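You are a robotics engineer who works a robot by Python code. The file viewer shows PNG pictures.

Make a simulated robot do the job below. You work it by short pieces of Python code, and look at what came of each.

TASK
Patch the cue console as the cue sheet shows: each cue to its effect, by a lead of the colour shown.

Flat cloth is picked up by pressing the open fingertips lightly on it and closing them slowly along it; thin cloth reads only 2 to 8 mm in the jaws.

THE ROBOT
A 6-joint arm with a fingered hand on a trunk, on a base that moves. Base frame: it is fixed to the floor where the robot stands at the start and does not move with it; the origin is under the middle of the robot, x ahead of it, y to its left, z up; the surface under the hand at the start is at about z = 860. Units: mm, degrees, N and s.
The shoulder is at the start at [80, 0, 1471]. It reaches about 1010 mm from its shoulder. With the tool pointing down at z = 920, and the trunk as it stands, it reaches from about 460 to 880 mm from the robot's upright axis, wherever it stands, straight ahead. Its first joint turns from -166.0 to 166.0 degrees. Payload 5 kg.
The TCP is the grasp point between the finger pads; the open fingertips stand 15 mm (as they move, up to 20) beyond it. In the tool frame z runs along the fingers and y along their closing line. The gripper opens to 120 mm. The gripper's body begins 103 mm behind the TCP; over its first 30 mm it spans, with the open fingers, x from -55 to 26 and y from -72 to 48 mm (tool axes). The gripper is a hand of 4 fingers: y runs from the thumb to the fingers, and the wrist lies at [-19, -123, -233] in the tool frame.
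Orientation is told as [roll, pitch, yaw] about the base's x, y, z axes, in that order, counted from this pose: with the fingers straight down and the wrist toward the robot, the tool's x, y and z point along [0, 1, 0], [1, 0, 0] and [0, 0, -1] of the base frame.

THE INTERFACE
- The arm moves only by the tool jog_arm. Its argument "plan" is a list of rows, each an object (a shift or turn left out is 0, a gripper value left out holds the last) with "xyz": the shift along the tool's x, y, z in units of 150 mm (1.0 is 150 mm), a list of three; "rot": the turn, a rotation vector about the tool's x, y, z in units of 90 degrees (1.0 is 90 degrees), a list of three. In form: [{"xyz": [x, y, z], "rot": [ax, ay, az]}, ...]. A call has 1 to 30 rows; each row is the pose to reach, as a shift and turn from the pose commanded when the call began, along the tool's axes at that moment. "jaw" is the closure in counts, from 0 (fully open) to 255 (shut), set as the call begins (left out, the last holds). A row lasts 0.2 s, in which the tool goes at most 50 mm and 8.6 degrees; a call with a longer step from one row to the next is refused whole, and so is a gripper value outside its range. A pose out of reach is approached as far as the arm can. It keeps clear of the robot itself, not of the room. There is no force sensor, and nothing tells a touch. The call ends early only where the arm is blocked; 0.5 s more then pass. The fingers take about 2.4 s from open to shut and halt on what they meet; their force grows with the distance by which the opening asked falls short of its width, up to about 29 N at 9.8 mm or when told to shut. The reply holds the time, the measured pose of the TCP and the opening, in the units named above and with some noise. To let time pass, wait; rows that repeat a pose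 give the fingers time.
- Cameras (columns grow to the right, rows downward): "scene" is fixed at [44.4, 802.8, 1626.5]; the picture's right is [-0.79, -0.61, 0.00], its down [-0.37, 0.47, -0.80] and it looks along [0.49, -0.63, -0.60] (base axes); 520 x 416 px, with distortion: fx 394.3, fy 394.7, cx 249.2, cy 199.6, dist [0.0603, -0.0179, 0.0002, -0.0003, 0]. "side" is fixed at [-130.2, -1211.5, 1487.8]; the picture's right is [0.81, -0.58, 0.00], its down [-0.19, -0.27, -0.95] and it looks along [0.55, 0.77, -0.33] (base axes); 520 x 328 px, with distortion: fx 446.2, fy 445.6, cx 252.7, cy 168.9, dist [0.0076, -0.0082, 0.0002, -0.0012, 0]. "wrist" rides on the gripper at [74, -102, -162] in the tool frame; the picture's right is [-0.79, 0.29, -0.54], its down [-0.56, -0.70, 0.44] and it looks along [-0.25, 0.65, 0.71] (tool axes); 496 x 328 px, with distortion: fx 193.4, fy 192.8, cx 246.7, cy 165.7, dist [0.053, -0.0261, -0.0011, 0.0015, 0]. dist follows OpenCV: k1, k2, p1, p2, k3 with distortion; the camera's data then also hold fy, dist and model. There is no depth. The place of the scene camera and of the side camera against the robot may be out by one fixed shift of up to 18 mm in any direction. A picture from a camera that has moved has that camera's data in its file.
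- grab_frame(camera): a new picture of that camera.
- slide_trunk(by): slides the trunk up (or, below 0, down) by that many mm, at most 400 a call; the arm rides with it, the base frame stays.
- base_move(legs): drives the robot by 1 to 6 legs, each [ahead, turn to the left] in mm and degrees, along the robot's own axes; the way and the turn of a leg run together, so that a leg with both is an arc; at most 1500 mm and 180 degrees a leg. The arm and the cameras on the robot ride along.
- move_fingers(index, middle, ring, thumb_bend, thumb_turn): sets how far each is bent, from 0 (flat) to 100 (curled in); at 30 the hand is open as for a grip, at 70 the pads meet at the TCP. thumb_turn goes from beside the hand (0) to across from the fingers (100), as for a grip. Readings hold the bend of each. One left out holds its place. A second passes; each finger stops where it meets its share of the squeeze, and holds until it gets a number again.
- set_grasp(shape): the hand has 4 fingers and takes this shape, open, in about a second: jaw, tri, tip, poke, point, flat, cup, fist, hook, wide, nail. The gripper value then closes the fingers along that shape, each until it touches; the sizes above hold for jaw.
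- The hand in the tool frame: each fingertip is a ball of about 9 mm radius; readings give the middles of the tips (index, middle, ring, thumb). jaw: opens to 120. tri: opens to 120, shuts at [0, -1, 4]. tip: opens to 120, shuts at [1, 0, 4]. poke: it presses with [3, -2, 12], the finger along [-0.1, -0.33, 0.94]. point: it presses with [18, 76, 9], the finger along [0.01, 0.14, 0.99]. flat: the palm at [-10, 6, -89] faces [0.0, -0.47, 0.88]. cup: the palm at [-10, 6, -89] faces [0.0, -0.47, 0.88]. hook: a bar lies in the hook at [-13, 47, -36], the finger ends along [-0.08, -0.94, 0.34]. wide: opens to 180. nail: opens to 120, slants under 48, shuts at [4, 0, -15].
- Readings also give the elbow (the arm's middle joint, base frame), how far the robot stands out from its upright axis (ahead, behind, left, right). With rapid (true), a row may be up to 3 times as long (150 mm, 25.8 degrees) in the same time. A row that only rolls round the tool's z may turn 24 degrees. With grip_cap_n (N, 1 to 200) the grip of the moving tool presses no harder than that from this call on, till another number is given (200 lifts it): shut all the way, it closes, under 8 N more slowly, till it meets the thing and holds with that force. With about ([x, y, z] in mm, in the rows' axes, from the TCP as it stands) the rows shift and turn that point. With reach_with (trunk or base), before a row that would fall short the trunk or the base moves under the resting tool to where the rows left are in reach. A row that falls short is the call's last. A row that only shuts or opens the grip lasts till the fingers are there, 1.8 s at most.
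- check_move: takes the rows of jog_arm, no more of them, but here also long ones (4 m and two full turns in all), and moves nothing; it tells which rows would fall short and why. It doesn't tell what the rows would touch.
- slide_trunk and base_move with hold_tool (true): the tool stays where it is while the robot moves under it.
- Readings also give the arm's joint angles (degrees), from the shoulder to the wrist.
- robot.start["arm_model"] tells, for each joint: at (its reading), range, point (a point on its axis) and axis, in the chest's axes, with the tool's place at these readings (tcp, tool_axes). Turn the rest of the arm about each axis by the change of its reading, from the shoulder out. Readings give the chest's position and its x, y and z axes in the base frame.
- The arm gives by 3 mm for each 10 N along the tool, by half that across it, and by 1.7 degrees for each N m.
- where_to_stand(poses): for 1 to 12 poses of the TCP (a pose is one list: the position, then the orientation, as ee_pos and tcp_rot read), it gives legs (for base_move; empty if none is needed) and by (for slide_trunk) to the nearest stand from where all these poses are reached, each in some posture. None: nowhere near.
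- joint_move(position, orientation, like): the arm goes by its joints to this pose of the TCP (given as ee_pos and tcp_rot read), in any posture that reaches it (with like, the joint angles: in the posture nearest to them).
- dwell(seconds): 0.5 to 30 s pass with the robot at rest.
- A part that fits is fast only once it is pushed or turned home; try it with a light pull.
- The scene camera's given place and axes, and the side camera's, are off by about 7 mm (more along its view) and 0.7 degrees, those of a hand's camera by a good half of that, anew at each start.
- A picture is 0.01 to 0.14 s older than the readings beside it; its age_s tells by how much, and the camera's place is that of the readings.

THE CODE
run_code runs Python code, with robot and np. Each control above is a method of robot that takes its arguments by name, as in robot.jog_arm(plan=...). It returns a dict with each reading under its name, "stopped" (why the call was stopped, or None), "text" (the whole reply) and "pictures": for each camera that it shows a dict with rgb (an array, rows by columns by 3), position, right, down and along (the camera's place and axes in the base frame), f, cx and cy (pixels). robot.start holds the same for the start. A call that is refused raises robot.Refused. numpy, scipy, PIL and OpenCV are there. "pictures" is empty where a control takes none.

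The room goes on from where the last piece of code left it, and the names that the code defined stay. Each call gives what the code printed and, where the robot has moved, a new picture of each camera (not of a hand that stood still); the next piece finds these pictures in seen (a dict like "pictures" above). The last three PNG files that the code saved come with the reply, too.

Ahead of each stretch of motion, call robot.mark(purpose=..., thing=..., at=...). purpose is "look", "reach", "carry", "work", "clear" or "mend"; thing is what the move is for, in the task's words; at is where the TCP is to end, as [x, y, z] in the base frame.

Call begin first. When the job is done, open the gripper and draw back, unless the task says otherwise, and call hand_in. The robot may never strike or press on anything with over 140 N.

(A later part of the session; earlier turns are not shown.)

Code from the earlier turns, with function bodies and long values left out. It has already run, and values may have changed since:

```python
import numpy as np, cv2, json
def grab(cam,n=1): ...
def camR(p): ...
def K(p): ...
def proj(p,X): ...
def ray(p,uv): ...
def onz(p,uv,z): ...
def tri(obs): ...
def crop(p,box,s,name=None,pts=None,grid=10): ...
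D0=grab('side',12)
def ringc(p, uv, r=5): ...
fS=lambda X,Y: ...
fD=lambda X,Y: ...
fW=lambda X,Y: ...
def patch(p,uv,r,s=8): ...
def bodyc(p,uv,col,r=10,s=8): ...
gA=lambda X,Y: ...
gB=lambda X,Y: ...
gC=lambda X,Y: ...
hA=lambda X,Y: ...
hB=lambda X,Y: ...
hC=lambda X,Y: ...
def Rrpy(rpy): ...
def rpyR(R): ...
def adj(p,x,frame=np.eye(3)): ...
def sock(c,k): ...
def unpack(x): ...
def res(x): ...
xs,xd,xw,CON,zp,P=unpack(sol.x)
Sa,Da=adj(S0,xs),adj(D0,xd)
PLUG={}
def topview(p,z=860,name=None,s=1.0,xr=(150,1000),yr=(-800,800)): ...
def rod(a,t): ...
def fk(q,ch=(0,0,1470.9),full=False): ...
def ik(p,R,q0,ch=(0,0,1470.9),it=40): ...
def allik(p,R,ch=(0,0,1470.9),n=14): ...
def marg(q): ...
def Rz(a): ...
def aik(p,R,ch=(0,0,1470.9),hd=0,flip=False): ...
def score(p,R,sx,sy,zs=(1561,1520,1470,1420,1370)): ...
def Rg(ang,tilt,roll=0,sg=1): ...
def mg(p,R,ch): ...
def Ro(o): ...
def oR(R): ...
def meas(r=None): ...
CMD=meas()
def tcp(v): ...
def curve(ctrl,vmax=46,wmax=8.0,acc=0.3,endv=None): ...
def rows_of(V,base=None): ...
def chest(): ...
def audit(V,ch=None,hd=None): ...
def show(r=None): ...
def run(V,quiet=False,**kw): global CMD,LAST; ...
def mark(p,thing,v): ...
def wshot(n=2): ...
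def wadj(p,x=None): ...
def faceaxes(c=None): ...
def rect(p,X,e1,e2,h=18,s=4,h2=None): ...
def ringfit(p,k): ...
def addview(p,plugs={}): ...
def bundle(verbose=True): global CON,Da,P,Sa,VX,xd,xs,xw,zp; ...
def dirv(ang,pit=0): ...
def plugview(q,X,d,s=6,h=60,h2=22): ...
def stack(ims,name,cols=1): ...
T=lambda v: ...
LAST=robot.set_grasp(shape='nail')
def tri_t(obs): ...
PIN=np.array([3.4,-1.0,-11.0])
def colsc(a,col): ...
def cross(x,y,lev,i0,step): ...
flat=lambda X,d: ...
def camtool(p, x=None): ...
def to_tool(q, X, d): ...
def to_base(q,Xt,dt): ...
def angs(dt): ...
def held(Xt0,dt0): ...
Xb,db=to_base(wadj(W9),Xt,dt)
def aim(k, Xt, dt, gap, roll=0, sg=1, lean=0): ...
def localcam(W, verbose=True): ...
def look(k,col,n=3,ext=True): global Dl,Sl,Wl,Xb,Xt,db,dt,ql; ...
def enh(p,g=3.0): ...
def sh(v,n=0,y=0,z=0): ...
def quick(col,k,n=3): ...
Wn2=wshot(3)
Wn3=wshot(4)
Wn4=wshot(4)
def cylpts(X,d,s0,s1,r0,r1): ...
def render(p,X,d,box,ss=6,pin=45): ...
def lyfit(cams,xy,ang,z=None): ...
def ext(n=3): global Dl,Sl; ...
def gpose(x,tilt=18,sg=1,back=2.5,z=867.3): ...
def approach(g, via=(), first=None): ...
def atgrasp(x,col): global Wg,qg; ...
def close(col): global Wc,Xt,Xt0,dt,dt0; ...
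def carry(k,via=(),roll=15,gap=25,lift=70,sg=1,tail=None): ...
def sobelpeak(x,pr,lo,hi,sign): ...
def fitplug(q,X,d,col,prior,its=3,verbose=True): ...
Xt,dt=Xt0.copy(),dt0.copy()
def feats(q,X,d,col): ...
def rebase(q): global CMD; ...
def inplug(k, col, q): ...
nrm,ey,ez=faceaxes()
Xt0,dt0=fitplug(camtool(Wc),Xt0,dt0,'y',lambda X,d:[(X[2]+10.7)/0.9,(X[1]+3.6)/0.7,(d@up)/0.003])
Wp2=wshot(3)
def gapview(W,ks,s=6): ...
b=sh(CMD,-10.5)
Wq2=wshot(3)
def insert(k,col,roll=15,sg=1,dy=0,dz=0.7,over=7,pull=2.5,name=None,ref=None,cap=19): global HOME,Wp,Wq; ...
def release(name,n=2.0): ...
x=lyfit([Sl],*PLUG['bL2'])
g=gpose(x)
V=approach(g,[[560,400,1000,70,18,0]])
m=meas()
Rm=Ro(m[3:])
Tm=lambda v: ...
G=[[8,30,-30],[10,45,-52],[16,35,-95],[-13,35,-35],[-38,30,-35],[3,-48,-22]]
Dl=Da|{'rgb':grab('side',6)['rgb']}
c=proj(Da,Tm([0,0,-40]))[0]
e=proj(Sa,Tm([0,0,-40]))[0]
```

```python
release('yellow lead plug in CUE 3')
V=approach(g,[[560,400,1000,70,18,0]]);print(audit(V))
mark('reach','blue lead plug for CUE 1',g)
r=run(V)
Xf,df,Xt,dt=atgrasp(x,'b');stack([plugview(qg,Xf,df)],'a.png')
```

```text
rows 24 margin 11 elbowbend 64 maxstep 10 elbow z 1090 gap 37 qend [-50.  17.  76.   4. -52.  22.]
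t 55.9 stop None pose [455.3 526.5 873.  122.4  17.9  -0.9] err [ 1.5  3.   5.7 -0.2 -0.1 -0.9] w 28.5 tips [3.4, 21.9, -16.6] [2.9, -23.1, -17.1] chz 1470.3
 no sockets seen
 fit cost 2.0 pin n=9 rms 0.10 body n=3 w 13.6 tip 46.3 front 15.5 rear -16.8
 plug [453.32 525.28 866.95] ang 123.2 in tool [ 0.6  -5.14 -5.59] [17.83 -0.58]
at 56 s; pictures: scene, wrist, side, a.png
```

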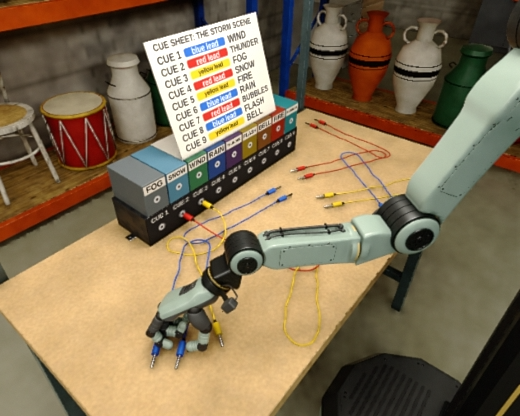

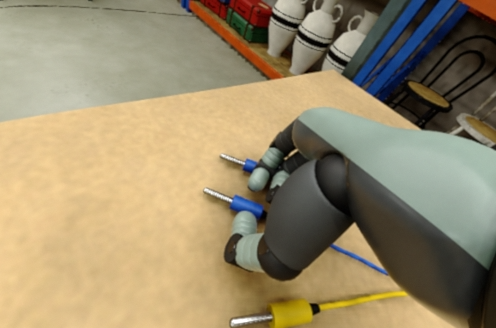

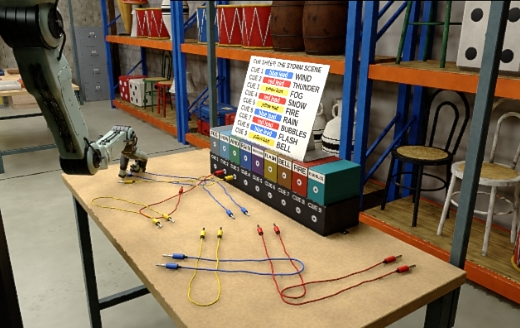

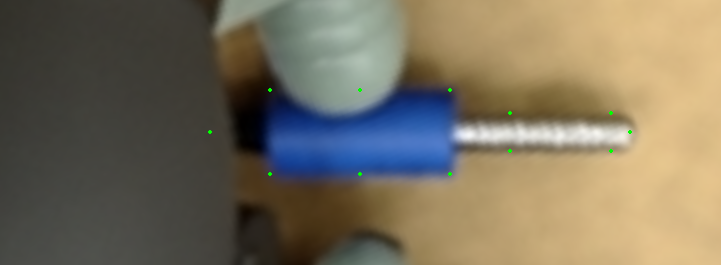

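```python
ext();print(LAST['fingertips'],LAST['bend'])
m=meas();Rm=Ro(m[3:]);x1=lyfit([Sl],*PLUG['bL1']);print(x1)
Xn,dn=fitplug(qg,np.r_[x1[:2],zp],dirv(x1[2]),'b',flat);a,b=to_tool(qg,Xn,dn);print(Xn,a,angs(b))
stack([crop(Sl,(135,305,215,375),9),crop(Wg,(210,140,300,220),8)],'a.png',2)
```

```text
[[3.4, 21.9, -16.6], [-12.2, -4.2, -55.8], [-32.5, -7.8, -66.0], [2.9, -23.1, -17.1]] [72.0, 93.0, 95.0, 48.0, 100.0]
[494.22 557.24 125.79]
 fit cost 2.5 pin n=10 rms 0.11 body n=2 w 13.3 tip 46.4 front 15.5 rear -16.3
[496.23 555.89 866.95] [ 2.86 47.49 -3.92] [17.77 -4.25]
at 56 s; pictures: a.png
```

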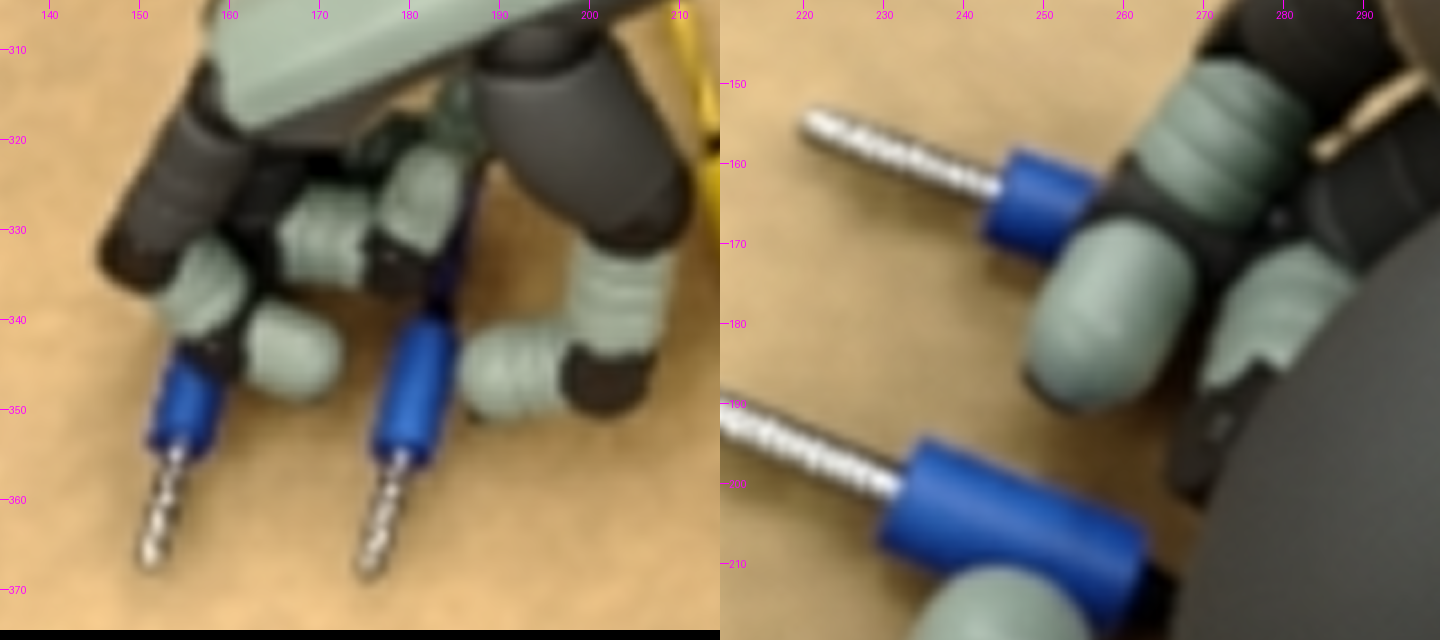

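```python
Rg_=Ro(CMD[3:]);yt=Rg_[:,1];d_=dirv(CMD[3])
g=CMD.copy();g[:3]+=-6.3*yt-3*d_
mark('reach','blue lead plug for CUE 1',g)
r=run([CMD+[0,0,7,0,0,0],g+[0,0,7,0,0,0],g+[0,0,3,0,0,0],g],jaw=208);print(r['fingertips'])
Xf,df,Xt,dt=atgrasp(np.r_[Xf[:2],123.2],'b');stack([plugview(qg,Xf,df)],'a.png')
```

```text
t 57.1 stop None pose [451.  519.7 867.2 122.5  18.   -0.2] err [ 0.9  2.1 -0.1 -0.1  0.  -0.2] w 20.9 tips [4.0, 20.5, -13.9] [3.2, -21.7, -15.9] chz 1471.2
[[4.0, 20.5, -13.9], [-11.6, -3.7, -55.7], [-32.9, -8.6, -64.3], [3.2, -21.7, -15.9]]
 no sockets seen
 fit cost 2.2 pin n=8 rms 0.16 body n=3 w 14.0 tip 45.9 front 15.6 rear -16.7
 plug [453.19 523.88 866.95] ang 123.6 in tool [ 4.07  1.08 -9.52] [17.84 -1.03]
at 57 s; pictures: scene, wrist, side, a.png
```

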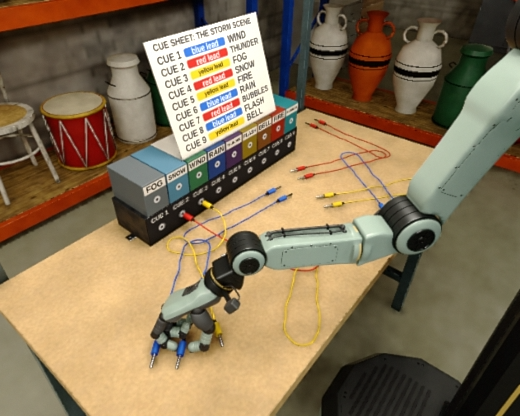

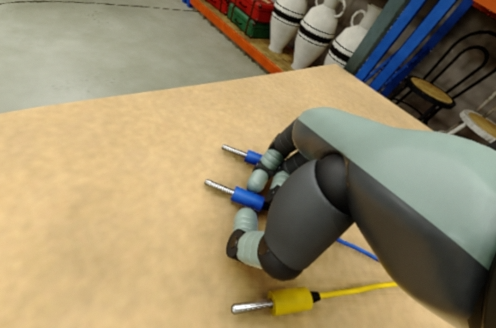

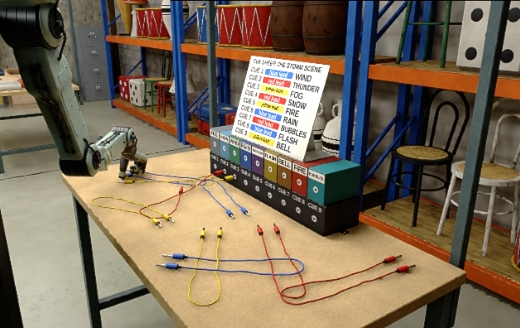

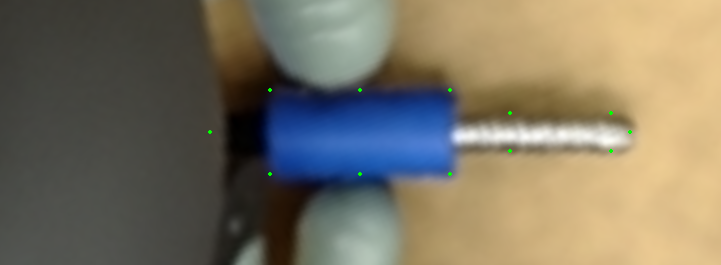

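```python
def close(col,dz=0):
    global Xt0,dt0,Xt,dt,Wc
    r=run([CMD+[0,0,dz,0,0,0]],jaw=255,grip_cap_n=5,quiet=True);ft=r['fingertips']
    Wc=wshot(2);up=Ro(meas()[3:]).T@[0,0,1.];ym=(ft[0][1]+ft[3][1])/2-0.9
    hz=(to_tool(wadj(Wc),np.r_[CMD[:2],zp],nrm)[0])@up
    Xs=np.array([Xt[0],ym,-10.7])
    Xt0,dt0=fitplug(camtool(Wc),Xs,dt,col,lambda X,d:[(X@up-hz)/1.5,(X[2]+10.5)/0.9,(X[1]-ym)/0.7,(d@up)/0.003],its=4)
    Xt,dt=Xt0.copy(),dt0.copy();print(' closed w',r['gripper_width'],ft[0],ft[3],'in tool',Xt0,angs(dt0),'ym %.1f hz %.1f/%.1f'%(ym,hz,Xt0@up))
    return r['gripper_width']
def lookpics(k,col):
    look(k,col);stack([plugview(ql,Xb,db,s=6,h=85,h2=15),plugview(enh(Dl,3),Xb,db,s=6,h=85,h2=15),plugview(enh(Sl,1.5),Xb,db,s=6,h=85,h2=15)],'a.png')
w=close('b',-0.8)
V,pi=carry('C1',[[530,430,985,65,18,10]],roll=25);print(audit(V))
if 4<w<13:
    mark('carry','blue lead plug to CUE 1',pi)
    r=run(V,grip_cap_n=8);print(r['fingertips'][0],r['fingertips'][3]);lookpics('C1','b')
```

```text
fit cost 3.1 pin n=9 rms 0.12 body n=3 w 13.7 tip 46.1 front 15.6 rear -16.8
 closed w 8.4 [6.0, 11.2, -15.6] [3.6, -16.6, -16.3] in tool [ 4.54 -4.54 -9.63] [17.98 -4.78] ym -3.6 hz 10.1/10.5
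rows 22 margin 13 elbowbend 53 maxstep 9 elbow z 1090 gap 68 qend [-34.  38.  53. -18. -90. 138.]
t 63.2 stop None pose [676.3 313.4 903.8  -6.6  15.8  24.9] err [ 0.1 -1.2  0.7 -0.2  0.   0.1] w 6.9 tips [4.6, 10.9, -13.9] [2.8, -16.3, -17.5] chz 1470.5
[4.6, 10.9, -13.9] [2.8, -16.3, -17.5]
 sockets ['C1', 'E1'] shift [-0.02  0.56  0.5  -0.04  0.02 -0.02] cost 0.7
 fit cost 1.7 pin n=11 rms 0.08 body n=3 w 13.7 tip 45.7 front 15.7 rear -16.1
 in hand [ 4.5  -4.87 -9.48] [15.69 -4.1 ] tip rel socket (n,y,z) [-25.49  -1.42   0.87] yaw,pitch [-1.62  1.67]
at 63 s; pictures: scene, wrist, side, a.png
```

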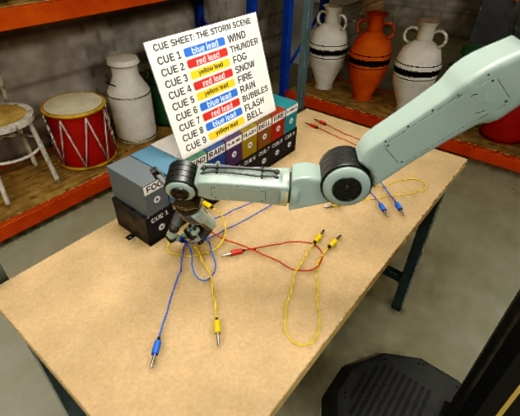

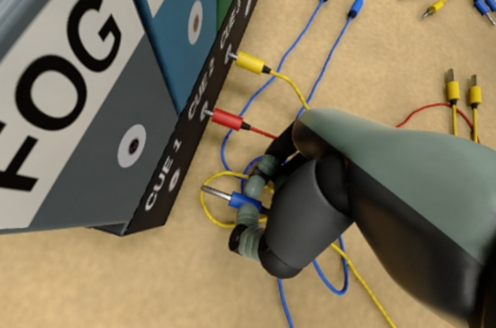

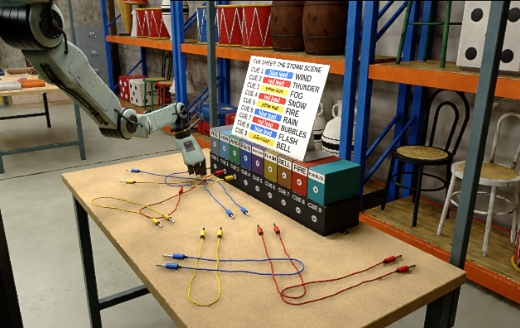

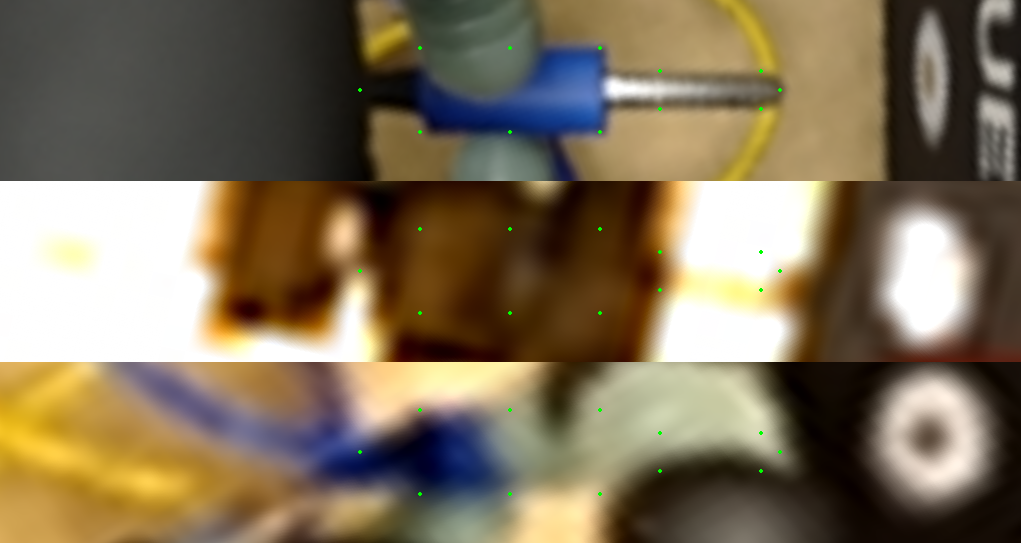

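```python
Dl=Da|{'rgb':grab('side',10)['rgb']}
dif=Dl|{'rgb':np.clip(128+(Dl['rgb']-D0['rgb'])*1.5,0,255)}
stack([plugview(Dl,Xb,db,s=7,h=85,h2=15),plugview(dif,Xb,db,s=7,h=85,h2=15)],'a.png')
e2=np.cross(Xb-Da['position'],db);e2/=np.linalg.norm(e2);a,_=rect(Dl,Xb,db,e2,60,1,10)
print(e2);print(a[:,[88,93,98,103]].mean(2).T.round(0).astype(int))
```

```text
[ 0.01 -0.36 -0.93]
[[ 89  97 105 107 110 113 115 109 102  92  81  71  70  79  93 110 126 139 145 152 159]
 [192 194 197 199 198 197 197 195 185 168 143 118 104 103 118 139 165 186 195 199 198]
 [198 198 200 203 205 203 197 191 182 165 143 117  96  88  94 116 143 174 197 205 205]
 [205 205 205 208 213 215 208 190 172 147 121  99  82  72  72  84 102 126 147 161 163]]
at 63 s; pictures: a.png
```

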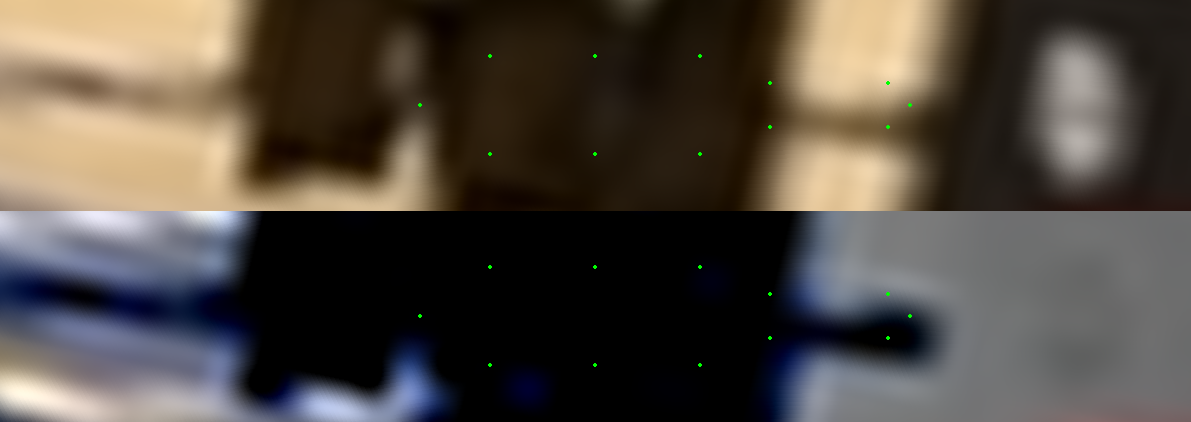

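```python
def held(Xt0,dt0): return lambda X,d:[(X[1]-Xt0[1])/0.8,(X[2]-Xt0[2])/0.5,(d[1]-dt0[1])/0.06,(np.arctan2(d[2],d[0])-np.arctan2(dt0[2],dt0[0]))/0.01]
look('C1','b',ext=False);rebase(ql)
insert('C1','b',roll=25,dz=0.8,name='blue lead plug in CUE 1',ref=('C2','r'))
```

```text
sockets ['C1', 'E1'] shift [-0.02  0.54  0.5  -0.05  0.01 -0.02] cost 0.8
 fit cost 1.7 pin n=11 rms 0.07 body n=3 w 13.7 tip 45.9 front 15.6 rear -16.0
 in hand [ 4.49 -4.93 -9.58] [17.93 -2.78] tip rel socket (n,y,z) [-25.51  -1.62  -1.04] yaw,pitch [-1.88 -0.92]
 rebase [-0.5 -0.5 -0.4]
  rows 1 margin 34 elbowbend 38 maxstep 0 elbow z 1215 gap 26 qend [-32.  46.  38. -19. -81. 137.]
t 65.6 stop None pose [722.1 315.1 904.1  -4.2  16.4  24.8] err [-3.8  1.9  0.4  0.  -0.2 -0.1] w 5.4 tips [7.4, 11.5, -14.6] [0.8, -14.8, -16.0] chz 1471.8
  pressed slip -2.6 side [0.4 0.5 0.7] showing 11.6 ref 11.5 load [-4.   0.7  1.3]
t 66.4 stop None pose [719.  313.9 905.1  -4.1  16.7  24.9] err [ 2.7  0.5  1.4  0.1  0.1 -0. ] w 5.2 tips [5.1, 10.4, -13.9] [2.9, -16.2, -16.7] chz 1470.7
  pulled slip -0.4 side [ 0.  -0.1  0.2] showing 11.6 ref 11.1 load [3.3 1.5 0.2]
at 66 s; pictures: scene, wrist, side, a.png
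```

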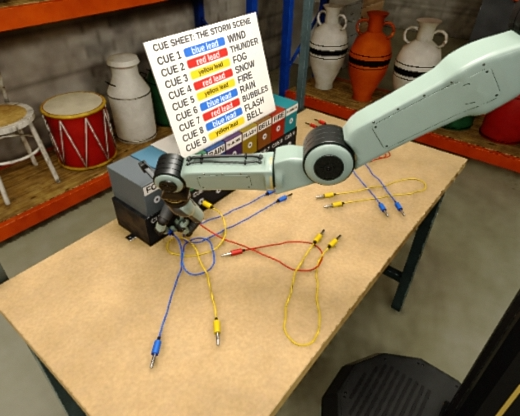

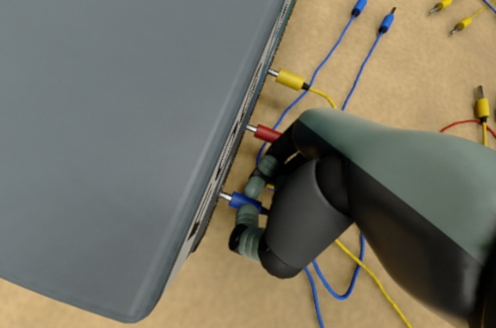

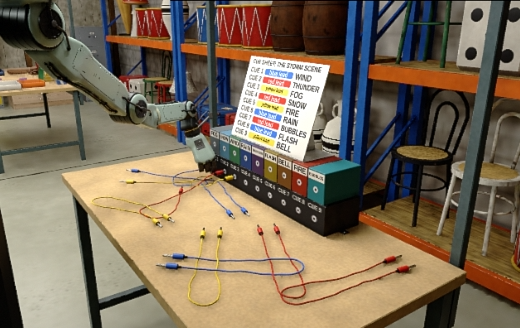

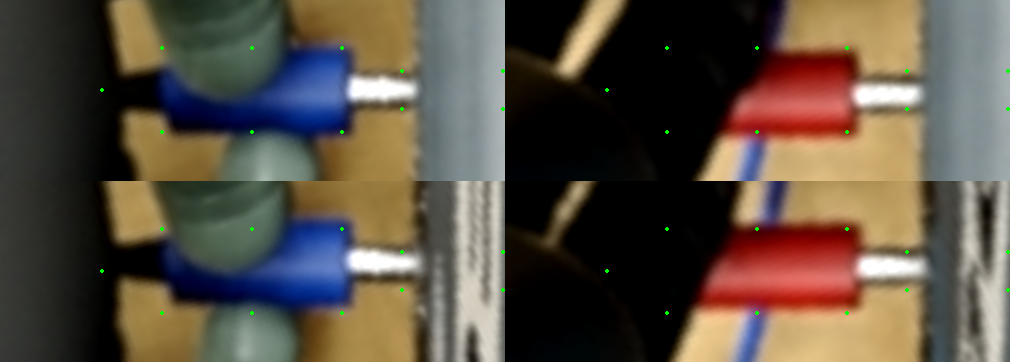

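```python
ext();topview(Sl,zp-4,'a.png',s=1.3,xr=(220,760),yr=(-330,620))
xa=lyfit([Sl,Dl],(407,43),-86);xb=lyfit([Sl,Dl],(364,35),-91);print(xa,xb)
x=xb;g=gpose(x,38,-1,back=4,z=867.8);print(g)
V=approach(g,[[520,170,1010,50,-10,5]]);print(audit(V))
v=aim('C5',np.array([2,-4,-8.]),np.array([-.788,0.05,.616]),25,-15,-1);print(v,audit([v]))
```

```text
[404.87  49.18 -85.27] [362.4   39.24 -90.55]
[362.44  43.24 867.8   89.45 -38.     0.  ]
rows 22 margin -3 elbowbend 48 maxstep 13 elbow z 1062 gap 41 qend [-45. -21. 114. -51. -88.  32.]
[669.31  17.03 904.26 175.9  -38.76  14.53] rows 1 margin 44 elbowbend 90 maxstep 0 elbow z 1082 gap 52 qend [   5.   12.   90.   28.  -71. -111.]
at 66 s; pictures: a.png
```

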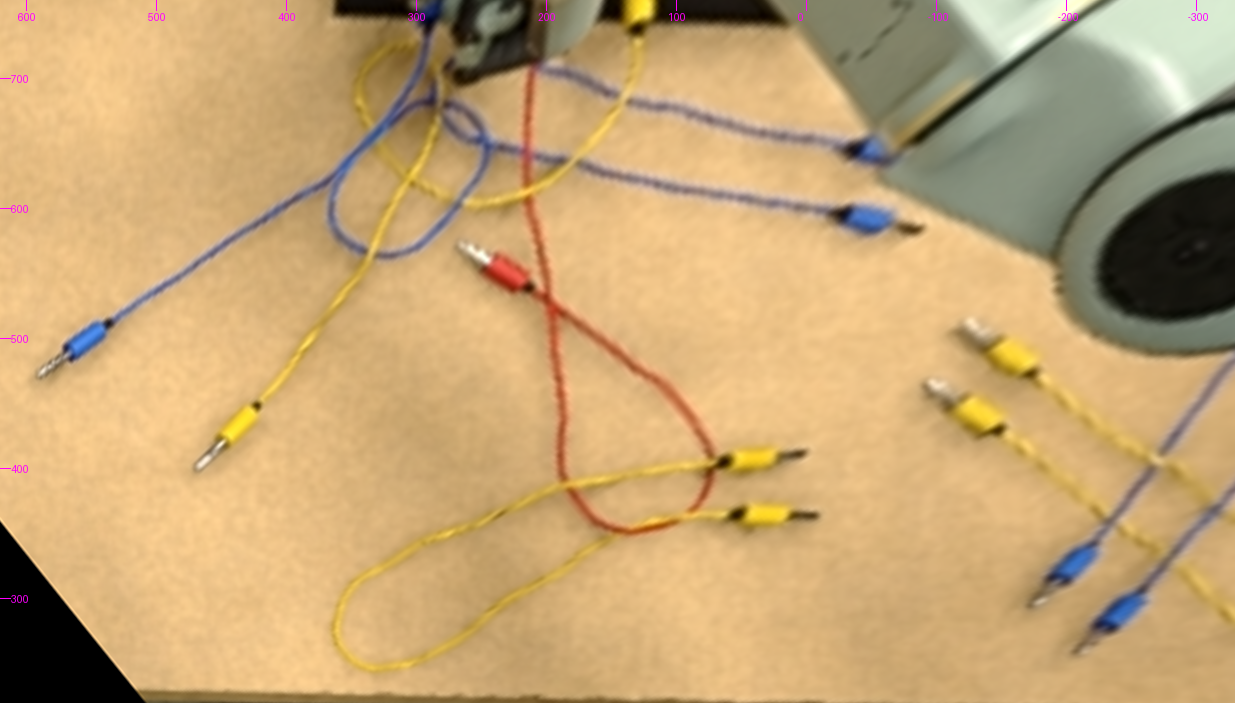

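```python
xa=lyfit([Sl],(405,46),-85);xb=lyfit([Sl],(362,36),-90);print(xa,xb)
stack([plugview(C,np.r_[x_[:2],zp],dirv(x_[2]),s=5,h=55,h2=16) for x_ in(xa,xb) for C in(Sl,Dl)],'a.png',2)
def gpose(x,tilt=18,sg=1,back=2.5,z=None,o=0):
    a=x[2] if sg>0 else x[2]+180;a=(a+90)%360-90
    z=z or (866.6 if sg>0 else 867.8)
    g=np.r_[x[:2]-back*dirv(x[2])[:2],z,a,sg*tilt,0];g[:3]+=o*Ro(g[3:])[:,1];return g
x=xb;g=gpose(x,38,-1,back=4,o=-3);pre=g+[0,0,16,0,0,0]
def topre(pre,via=(),first=None):
    c=[CMD]+(first if first is not None else [sh(CMD,-22,0,22),sh(CMD,-75,0,70)])+list(via)+[pre+[0,0,80,0,0,0],pre+[0,0,30,0,0,0],pre]
    return curve(c)
for via in ([[520,170,1010,50,-10,5]],[[540,170,970,40,-15,12]],[[540,150,960,45,-20,15]]):
    V=topre(pre,via);print(audit(V));print(np.array([aik(tcp(v),Ro(v[3:]),*chest()) for v in V[::2]])[:,4].round(0),V[::2,2].round(0))
```

```text
[405.12  48.94 -83.97] [362.76  38.75 -90.34]
rows 19 margin -3 elbowbend 48 maxstep 13 elbow z 1062 gap 41 qend [-46. -22. 117. -51. -90.  30.]
[ -87. -103. -112. -116. -118. -117. -113. -106.  -95.  -90.] [916. 962. 981. 991. 996. 995. 988. 972. 925. 884.]
rows 20 margin -4 elbowbend 47 maxstep 12 elbow z 1062 gap 40 qend [-46. -22. 117. -51. -90.  30.]
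[ -87. -103. -111. -116. -118. -119. -116. -110. -101.  -91.] [915. 957. 968. 971. 970. 969. 967. 963. 948. 897.]
rows 20 margin -4 elbowbend 47 maxstep 13 elbow z 1062 gap 40 qend [-46. -22. 117. -51. -90.  30.]
[ -87. -103. -110. -115. -118. -118. -116. -111. -101.  -91.] [915. 955. 964. 965. 964. 963. 962. 960. 948. 897.]
at 66 s; pictures: a.png
```

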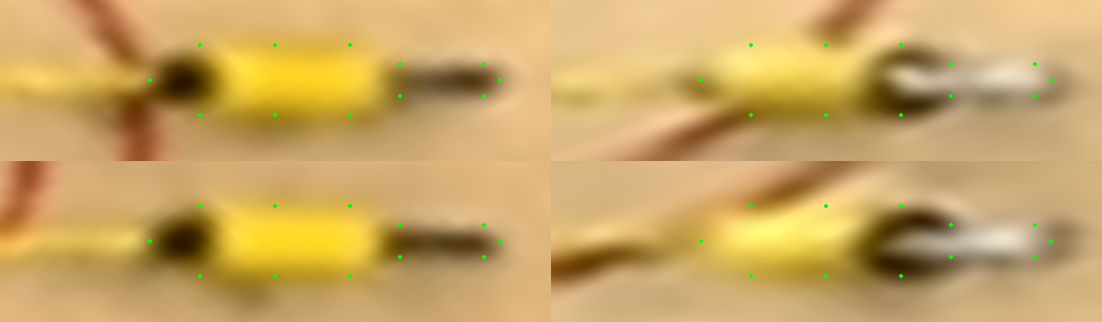

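```python
def pathmarg(V):
    ch,hd=chest();Q=[aik(tcp(v),Ro(v[3:]),ch,hd) for v in V]
    return -99 if any(q is None for q in Q) else min(min(marg(q) for q in Q),25)
def release(name,n=2.5,jaw=205):
    b=sh(CMD,n);mark('clear',name,sh(b,-60,0,55));run([b,b],jaw=jaw,quiet=True)
def path1():
    f=[sh(CMD,-22,0,18)+[0,0,0,3,0,-2],sh(CMD,-75,0,55)+[0,0,0,22,2,-12]]
    return topre(pre,[[520,160,975,68,2,0]],first=f)
print(audit(path1()))
if pathmarg(path1())>2:
    release('blue lead plug in CUE 1')
    mark('reach','yellow lead plug for CUE 5',g)
    r=run(path1(),jaw=208);print(r['fingertips'])
    Wg=wshot(3);qg,_=localcam(Wg);ext()
    stack([plugview(qg,np.r_[x_[:2],zp],dirv(x_[2]),s=6,h=55,h2=20) for x_ in(xa,xb)],'a.png',2)
```

```text
rows 19 margin 16 elbowbend 47 maxstep 10 elbow z 1062 gap 39 qend [-46. -22. 117. -51. -90.  30.]
t 71.3 stop None pose [376.1  57.  946.8  87.2 -33.4   0.1] err [16.4 14.3 63.  -2.5  4.6  0.1] w 21.4 tips [3.6, 19.9, -15.3] [2.8, -21.2, -16.3] chz 1471.2
[[3.6, 19.9, -15.3], [-11.3, -5.6, -56.3], [-33.2, -8.0, -65.4], [2.8, -21.2, -16.3]]
 sockets ['C4', 'C5', 'C6', 'E4', 'E5'] shift [ 0.81 -0.25  0.69  0.04  0.03 -0.02] cost 1.3
at 71 s; pictures: scene, wrist, side, a.png
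```

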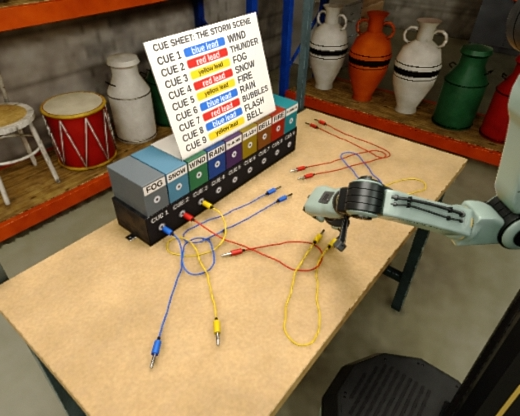

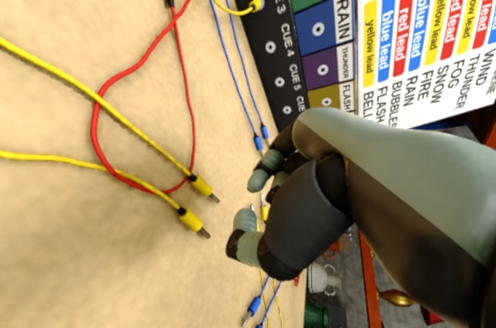

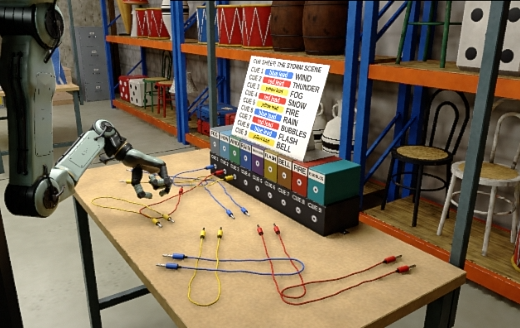

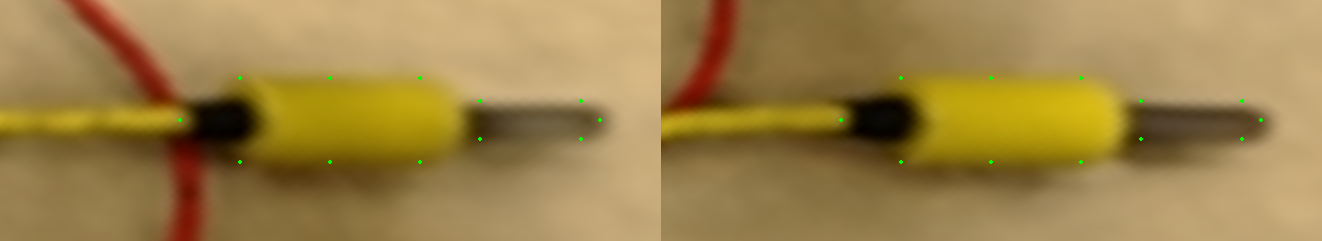

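```python
print(LAST['text'])
```

```text
clock: 71.3
ee_pos: [376.7, 48.1, 939.5]
tcp_rot: [-33.4, 0.1, -2.8]
gripper_width: 21.4
shape: nail
bend: [72.0, 93.0, 95.0, 48.0, 100.0]
fingertips: [[3.6, 19.9, -15.3], [-11.3, -5.6, -56.3], [-33.2, -8.0, -65.4], [2.8, -21.2, -16.3]]
joint angles: [-42.8, -18.1, 0.0, 127.1, -47.9, -96.7, 22.9]
elbow: [13.4, -60.6, 1072.1]
out of reach, approached as far as the arm can: row 17 (row 17: the arm would meet the robot's body; short by 30.0 mm and 5.0 degrees)
joints allow a turn about the tool's z of: [40.0, 0.0]
trunk travel left (down, up): [-750.0, 90.0]
robot x, y, heading: [2.0, 2.0, -0.1]
stands out: [450.0, 296.0, 338.0, 338.0]
chest position: [1.2, 0.5, 1471.2]
chest axes: [[1.0, 0.0, -0.0005], [0.0, 1.0, -0.0004], [0.0005, 0.0004, 1.0]]
at 71 s; pictures: none, as the robot has not moved
```

```python
CMD=meas();rebase(qg)
rr=robot.check_move(plan=rows_of([pre,g]));print(rr['text'])
Xp=np.array([4.3,-4,-10.3]);dp=np.array([.95,-.06,.31]);dp/=np.linalg.norm(dp);Xm=np.array([2,-4,-8.]);dm=np.array([-.788,0.05,.616])
for z in (1471,1510,1540,1561):
    print(z,aik(tcp(g),Ro(g[3:]),np.array([0,0,z])).round(0),[(k,round(mg(tcp(v),Ro(v[3:]),(0,0,z)))) for k,v in [('C5-',aim('C5',Xm,dm,-25,-15,-1)),('C6-',aim('C6',Xm,dm,-25,-15,-1)),('E4-',aim('E4',Xm,dm,-25,-15,-1))]+[(k,aim(k,Xp,dp,-25,15)) for k in('C4','E1','E2','E3','E5')]+[('rN',gpose(np.r_[PLUG['rN1'][0],64])),('bM',gpose(np.r_[PLUG['bM1'][0],-102],38,-1)),('bL',gpose(np.r_[PLUG['bL1'][0],126]))]])
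```

```text
rebase [0.9 2.2 0.8]
would fall short: row 1, 2 (row 1: the arm would meet the robot's body; short by 66.0 mm and 6.0 degrees; the last pose is in reach with the trunk moved by -150.0 mm; with reach_with the robot looks for a place from which the rows are in reach)
fingertips at the last pose, as now bent (base frame): [[382.0, 46.0, 872.0], [357.0, 59.0, 913.0], [353.0, 48.0, 934.0], [341.0, 46.0, 873.0]]
1471 [-46. -22. 115. -51. -88.  32.] [('C5-', 47), ('C6-', 43), ('E4-', 36), ('C4', 25), ('E1', 19), ('E2', 14), ('E3', 12), ('E5', 13), ('rN', 57), ('bM', 45), ('bL', 52)]
1510 [-46. -21. 108. -51. -84.  37.] [('C5-', 52), ('C6-', 48), ('E4-', 42), ('C4', 31), ('E1', 21), ('E2', 19), ('E3', 17), ('E5', 19), ('rN', 60), ('bM', 50), ('bL', 43)]
1540 [-46. -20. 102. -52. -81.  41.] [('C5-', 53), ('C6-', 45), ('E4-', 46), ('C4', 37), ('E1', -99), ('E2', 24), ('E3', 21), ('E5', 23), ('rN', 54), ('bM', 53), ('bL', 33)]
1561 [-46. -19.  98. -52. -79.  44.] [('C5-', 51), ('C6-', 42), ('E4-', 49), ('C4', 34), ('E1', -99), ('E2', 28), ('E3', 25), ('E5', 26), ('rN', 48), ('bM', 47), ('bL', 24)]
at 71 s; pictures: scene, wrist, side
```

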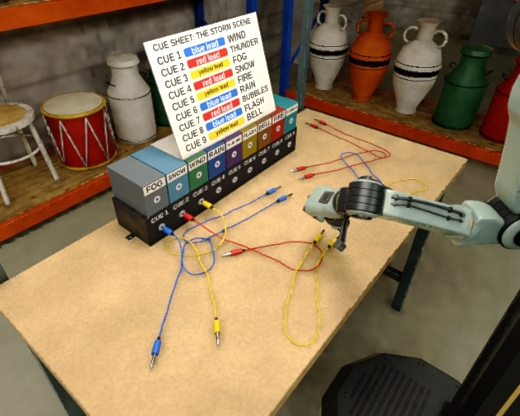

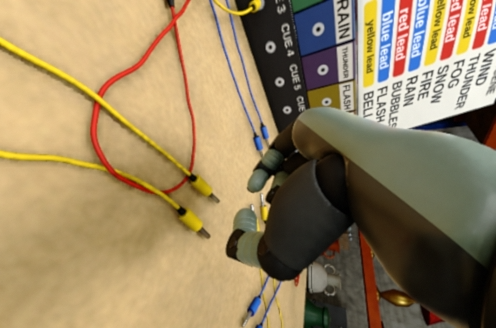

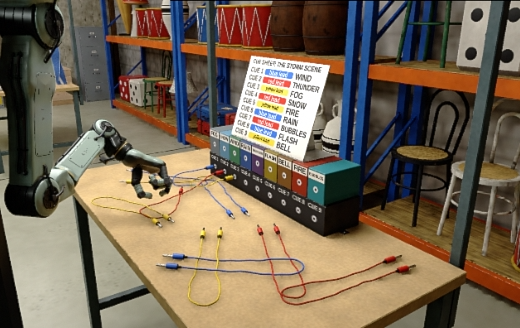

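```python
for z,t in((1561,38),(1561,35)):
    gg=gpose(x,t,-1,back=4,o=-3);q_=aik(tcp(gg),Ro(gg[3:]),np.array([0,0,z]));print(z,t,fk(q_,(0,0,z),True)[2][2])
mark('reach','yellow lead plug for CUE 5',g)
LAST=robot.slide_trunk(by=88,hold_tool=True);show()
Wg=wshot(3);qg,_=localcam(Wg);CMD=np.r_[CMD[:3],meas()[3:]];rebase(qg)
def chk(V):
    t=robot.check_move(plan=rows_of(V[:30]))['text'].split('\n')[0];return t
xa=lyfit([qg|{'rgb':Wg['rgb']}],xa[:2],xa[2]);xb=lyfit([qg],xb[:2],xb[2]);print(xa,xb);x=xb
for t in(38,36,34):
    g=gpose(x,t,-1,back=4,o=-3);print(t,chk([g+[0,0,16,0,0,0],g]))
```

```text
1561 38 [  11.25  -69.91 1164.01]
1561 35 [   3.03  -73.46 1166.17]
t 71.8 stop None pose [375.8  56.8 946.8  87.2 -33.4   0.1] err [-1.2 -2.4 -0.8  0.   0.   0. ] w 21.4 tips [3.6, 19.9, -15.3] [2.8, -21.2, -16.3] chz 1471.2
 sockets ['C4', 'C5', 'C6', 'E4', 'E5', 'E6'] shift [ 0.78 -0.25  0.75  0.04  0.05 -0.02] cost 1.3
 rebase [-0.3 -0.2  0. ]
[405.66  47.97 -82.17] [362.87  38.12 -89.85]
38 would fall short: row 1, 2 (row 1: the arm would meet the robot's body; short by 67.0 mm and 6.0 degrees; the last pose is in reach with the trunk moved by -150.0 mm; with reach_with the robot looks for a place from which the rows are in reach)
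36 would fall short: row 1, 2 (row 1: the arm would meet the robot's body; short by 67.0 mm and 4.0 degrees; the last pose is in reach with the trunk moved by -200.0 mm; with reach_with the robot looks for a place from which the rows are in reach)
34 would fall short: row 1, 2 (row 1: the arm would meet the robot's body; short by 67.0 mm and 4.0 degrees; the last pose is in reach with the trunk moved by -200.0 mm; with reach_with the robot looks for a place from which the rows are in reach)
at 72 s; pictures: scene, wrist, side
```

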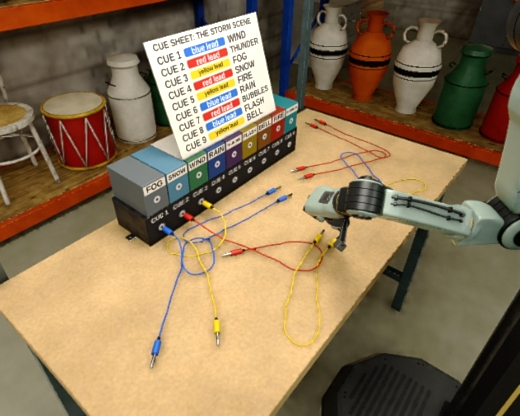

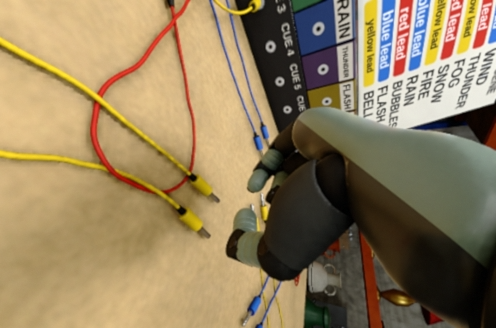

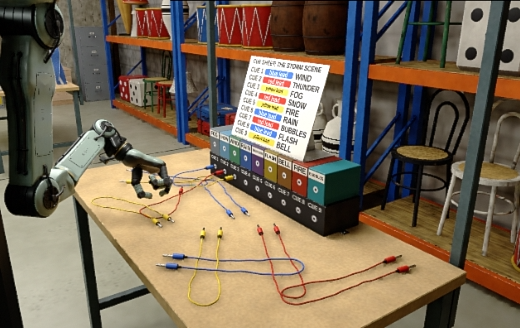

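```python
print(LAST['text'].split('\n')[8:12])
g=gpose(x,38,-1,back=4,o=-3)
for bx in (-30,-45):
    ch=np.array([bx,0,1471.]);print(bx,[ (fk(aik(tcp(v),Ro(v[3:]),ch),ch,True)[2][2]-[bx,0,0]).round(0) for v in(g,g+[0,0,40,0,0,0],g+[0,0,80,0,0,0])])
    print([(k,round(mg(tcp(v),Ro(v[3:]),ch))) for k,v in [('C5-',aim('C5',Xm,dm,-25,-15,-1)),('C6-',aim('C6',Xm,dm,-25,-15,-1)),('E4-',aim('E4',Xm,dm,-25,-15,-1))]+[(k,aim(k,Xp,dp,-25,15)) for k in('C4','E1','E2','E3','E5')]+[('E1r22',aim('E1',Xp,dp,-25,22)),('rN',gpose(np.r_[PLUG['rN1'][0],64])),('bM',gpose(np.r_[PLUG['bM1'][0],-102],38,-1)),('bL',gpose(np.r_[PLUG['bL1'][0],126]))]])
```

```text
['elbow: [13.4, -60.6, 1072.1]', 'out of reach, approached as far as the arm can: row 1', 'trunk travel left (down, up): [-750.0, 90.0]', 'robot x, y, heading: [2.0, 2.0, -0.1]']
-30 [array([   8.,  -61., 1073.]), array([   8.,  -61., 1073.]), array([  12.,  -58., 1072.])]
[('C5-', 49), ('C6-', 46), ('E4-', 39), ('C4', 29), ('E1', 8), ('E2', 19), ('E3', 16), ('E5', 17), ('E1r22', 25), ('rN', 59), ('bM', 47), ('bL', 46)]
-45 [array([  15.,  -52., 1071.]), array([  15.,  -51., 1071.]), array([  20.,  -48., 1069.])]
[('C5-', 50), ('C6-', 47), ('E4-', 40), ('C4', 32), ('E1', -99), ('E2', 22), ('E3', 18), ('E5', 18), ('E1r22', 16), ('rN', 59), ('bM', 48), ('bL', 42)]
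at 72 s; pictures: none, as the robot has not moved
```

```python
LAST=robot.base_move(legs=[[-55,0]],hold_tool=True);show();print(LAST['chest position'],LAST['robot x, y, heading'],LAST['elbow'],chest())
Wg=wshot(3);qg,_=localcam(Wg);CMD=meas();rebase(qg)
xa=lyfit([qg],xa[:2],xa[2]);xb=lyfit([qg],xb[:2],xb[2]);print(xa,xb);x=xb
g=gpose(x,38,-1,back=4,o=-3);print(chk([g+[0,0,16,0,0,0],g]))
```

```text
t 73.7 stop None pose [376.5  57.  946.5  87.2 -33.4   0.2] err [-0.3 -2.  -1.1  0.  -0.   0.1] w 21.4 tips [3.6, 19.9, -15.3] [2.8, -21.2, -16.3] chz 1470.7
[-53.4, -0.8, 1470.7] [-54.7, -0.1, 0.1] [-10.1, -23.2, 1067.3] (array([ -53.4,   -0.8, 1470.7]), np.float64(0.011459155749827723))
 sockets ['C4', 'C5', 'C6', 'E4', 'E5', 'E6'] shift [ 0.13 -0.03 -0.24 -0.01  0.06  0.01] cost 1.1
 rebase [1.1 2.  0.7]
[405.5   47.96 -82.29] [363.01  37.81 -89.66]
every row is in reach
at 74 s; pictures: scene, wrist, side
```

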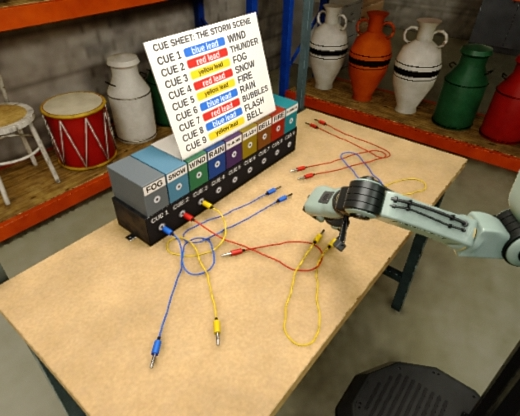

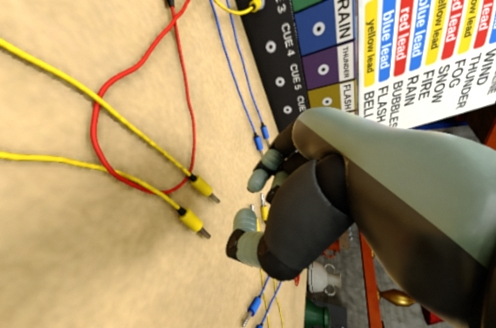

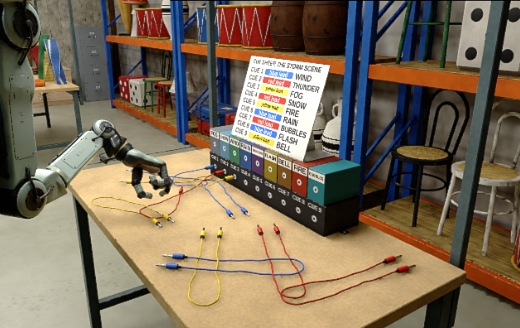

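```python
xw_old=xw.copy();CON_old=CON.copy();zp_old=zp
for W in (Wl,Wg): print(list(addview(W)))
bundle();print(VX[:,:3].round(1).tolist())
nrm,ey,ez=faceaxes()
qg,_=localcam(Wg);print((to_base(qg,PIN,nrm)[0]-meas()[:3]).round(1))
xa=lyfit([qg],xa[:2],xa[2]);xb=lyfit([qg],xb[:2],xb[2]);print(xa,xb);ext();print(lyfit([Sl],xa[:2],xa[2]),lyfit([Sl],xb[:2],xb[2]))
```

```text
['C1', 'E1']
['C4', 'C5', 'C6', 'E4', 'E5', 'E6']
cost 66.9 427 
xw [-1.78  1.99  3.37 -0.28 -0.2   0.22] [0.86 0.92 1.07 0.06 0.05 0.11] 
CON [742.06  12.22 903.84 998.84  -1.14  76.1 ] zp 867.17 [0.77 0.69 1.11 1.06 0.12 0.16 1.19] 
VX [[-0.2   0.95  1.33  0.01 -0.04  0.02]
 [ 0.04  0.39  0.31 -0.04  0.01 -0.01]
 [-0.01 -0.04 -0.25 -0.01  0.04  0.01]]
[[1.3, 0.2, -0.3], [-0.6, -0.3, 0.0], [1.2, -0.4, 0.1], [0.4, 0.4, -0.3], [-0.5, 0.4, 0.1], [0.2, -0.3, 0.1], [0.0, -0.3, -0.2], [-0.4, -0.4, 0.1], [-0.2, 1.0, 1.3], [0.0, 0.4, 0.3], [-0.0, -0.0, -0.2]]
 sockets ['C4', 'C5', 'C6', 'E4', 'E5', 'E6'] shift [-0.   -0.03 -0.24 -0.01  0.05  0.02] cost 0.9
[1.  1.9 0.8]
[405.49  47.99 -82.4 ] [363.01  38.21 -89.87]
[405.06  49.49 -83.68] [366.54  38.85 -80.84]
at 74 s; pictures: none, as the robot has not moved
```

```python
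x=xb;G_=lambda o,h:gpose(x,38,-1,back=4,o=o)+[0,0,h,0,0,0]
V=np.r_[curve([CMD,G_(-3.5,45),G_(-3.5,17)],vmax=30),[G_(-4.5,8),G_(-6,3),G_(-8,0)]];print(audit(V))
mark('reach','yellow lead plug for CUE 5',V[-1])
r=run(V);print(r['fingertips'])
Wg=wshot(3);qg,_=localcam(Wg);x2=lyfit([qg],x[:2],x[2]);print(x2,to_tool(qg,np.r_[x2[:2],zp],dirv(x2[2])),(to_base(qg,PIN,nrm)[0]-CMD[:3]).round(1))
ext();c=proj(Sa,np.r_[x[:2],zp])[0]
stack([crop(Wg,(200,160,300,240),7,pts=proj(qg,np.r_[x2[:2],zp])),crop(Sl,(c[0]-30,c[1]-25,c[0]+20,c[1]+15),14)],'a.png',2)
```

```text
rows 8 margin 23 elbowbend 111 maxstep 3 elbow z 1065 gap 322 qend [-38. -17. 111. -50. -83.  26.]
t 75.5 stop None pose [353.7  40.1 869.   89.8 -38.1  -0.2] err [-1.3 -2.1  1.2 -0.3 -0.1 -0.2] w 21.5 tips [3.6, 19.9, -15.3] [2.8, -21.2, -16.3] chz 1470.8
[[3.6, 19.9, -15.3], [-11.3, -5.6, -56.3], [-33.2, -8.0, -65.4], [2.8, -21.2, -16.3]]
 sockets ['C4', 'C5', 'C6', 'E5', 'E6'] shift [ 0.28  0.07 -0.26 -0.01 -0.   -0.01] cost 0.9
[361.54  37.71 -80.67] (array([ 0.38,  6.65, -7.06]), array([-0.78,  0.16,  0.61])) [-1.1  0.3  0.6]
at 76 s; pictures: scene, wrist, side, a.png
```

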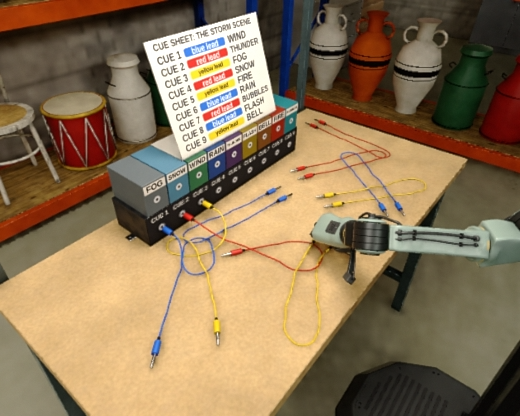

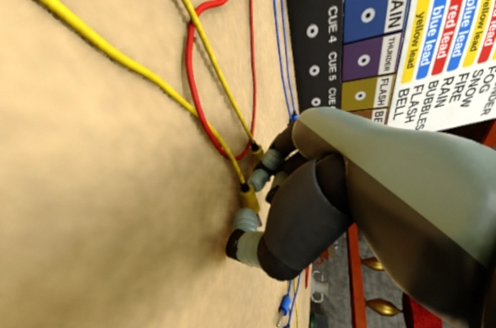

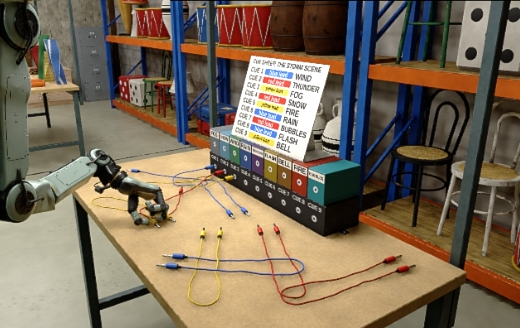

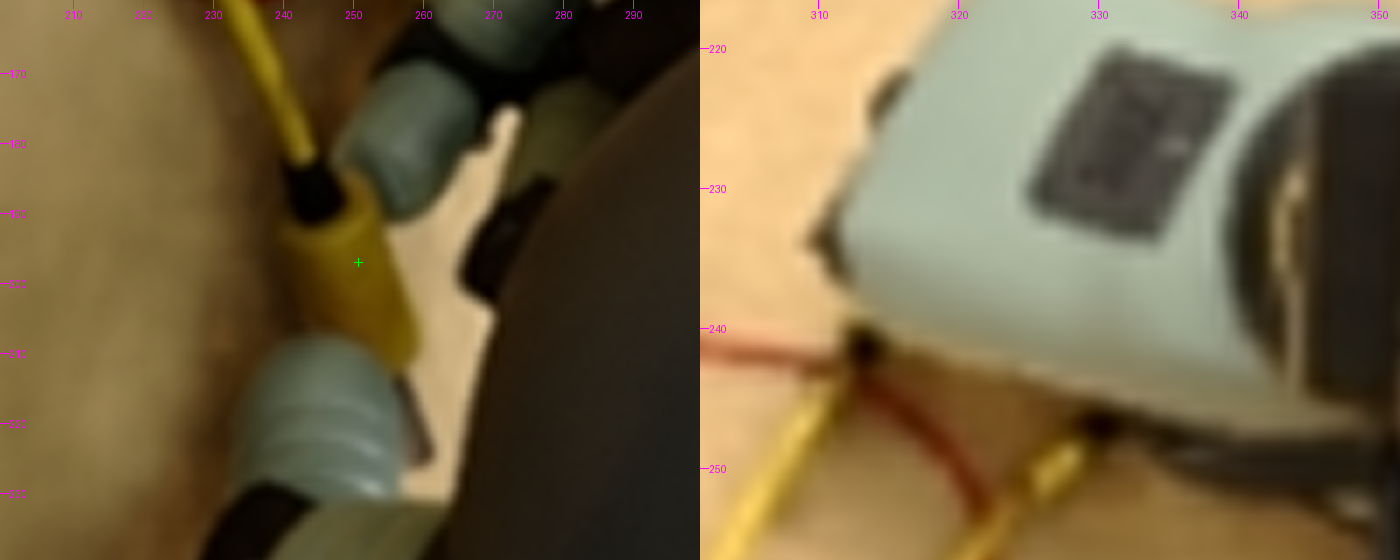

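```python
b=CMD.copy();yt=np.r_[Ro(b[3:])[:,1],0,0,0]
r=run([b+yt*s_+[0,0,-0.8,0,0,0] for s_ in (0.5,1.5,2.5,3.5,4.5,5,5,5)],jaw=255,grip_cap_n=5);print(r['fingertips'])
Wc=wshot(4);qc,_=localcam(Wc);x3=lyfit([qc],x2[:2],-88);Xt,dt=to_tool(qc,np.r_[x3[:2],zp],dirv(x3[2]));print(x3,Xt,angs(dt))
stack([crop(enh(Wc,1.6),(200,160,300,240),7,pts=proj(camtool(Wc),[Xt-26*dt,Xt,Xt+45*dt])),plugview(enh(camtool(Wc),1.6),Xt,dt,s=6,h=58,h2=30)],'a.png',2)
```

```text
t 78.0 stop None pose [358.9  41.4 868.7  89.7 -37.9  -0.1] err [-1.1 -0.8  1.7 -0.4  0.1 -0.1] w 10.0 tips [5.4, 12.8, -15.6] [2.8, -16.9, -17.1] chz 1470.8
[[5.4, 12.8, -15.6], [-10.8, -4.0, -62.9], [-33.0, -6.9, -72.0], [2.8, -16.9, -17.1]]
 sockets ['C4', 'C5', 'C6', 'E5', 'E6'] shift [ 0.79 -0.12 -0.35 -0.01  0.01 -0.03] cost 0.8
[374.47  15.79 -99.11] [-17.94  13.96   6.22] [142.09  -8.93]
at 78 s; pictures: scene, wrist, side, a.png
```

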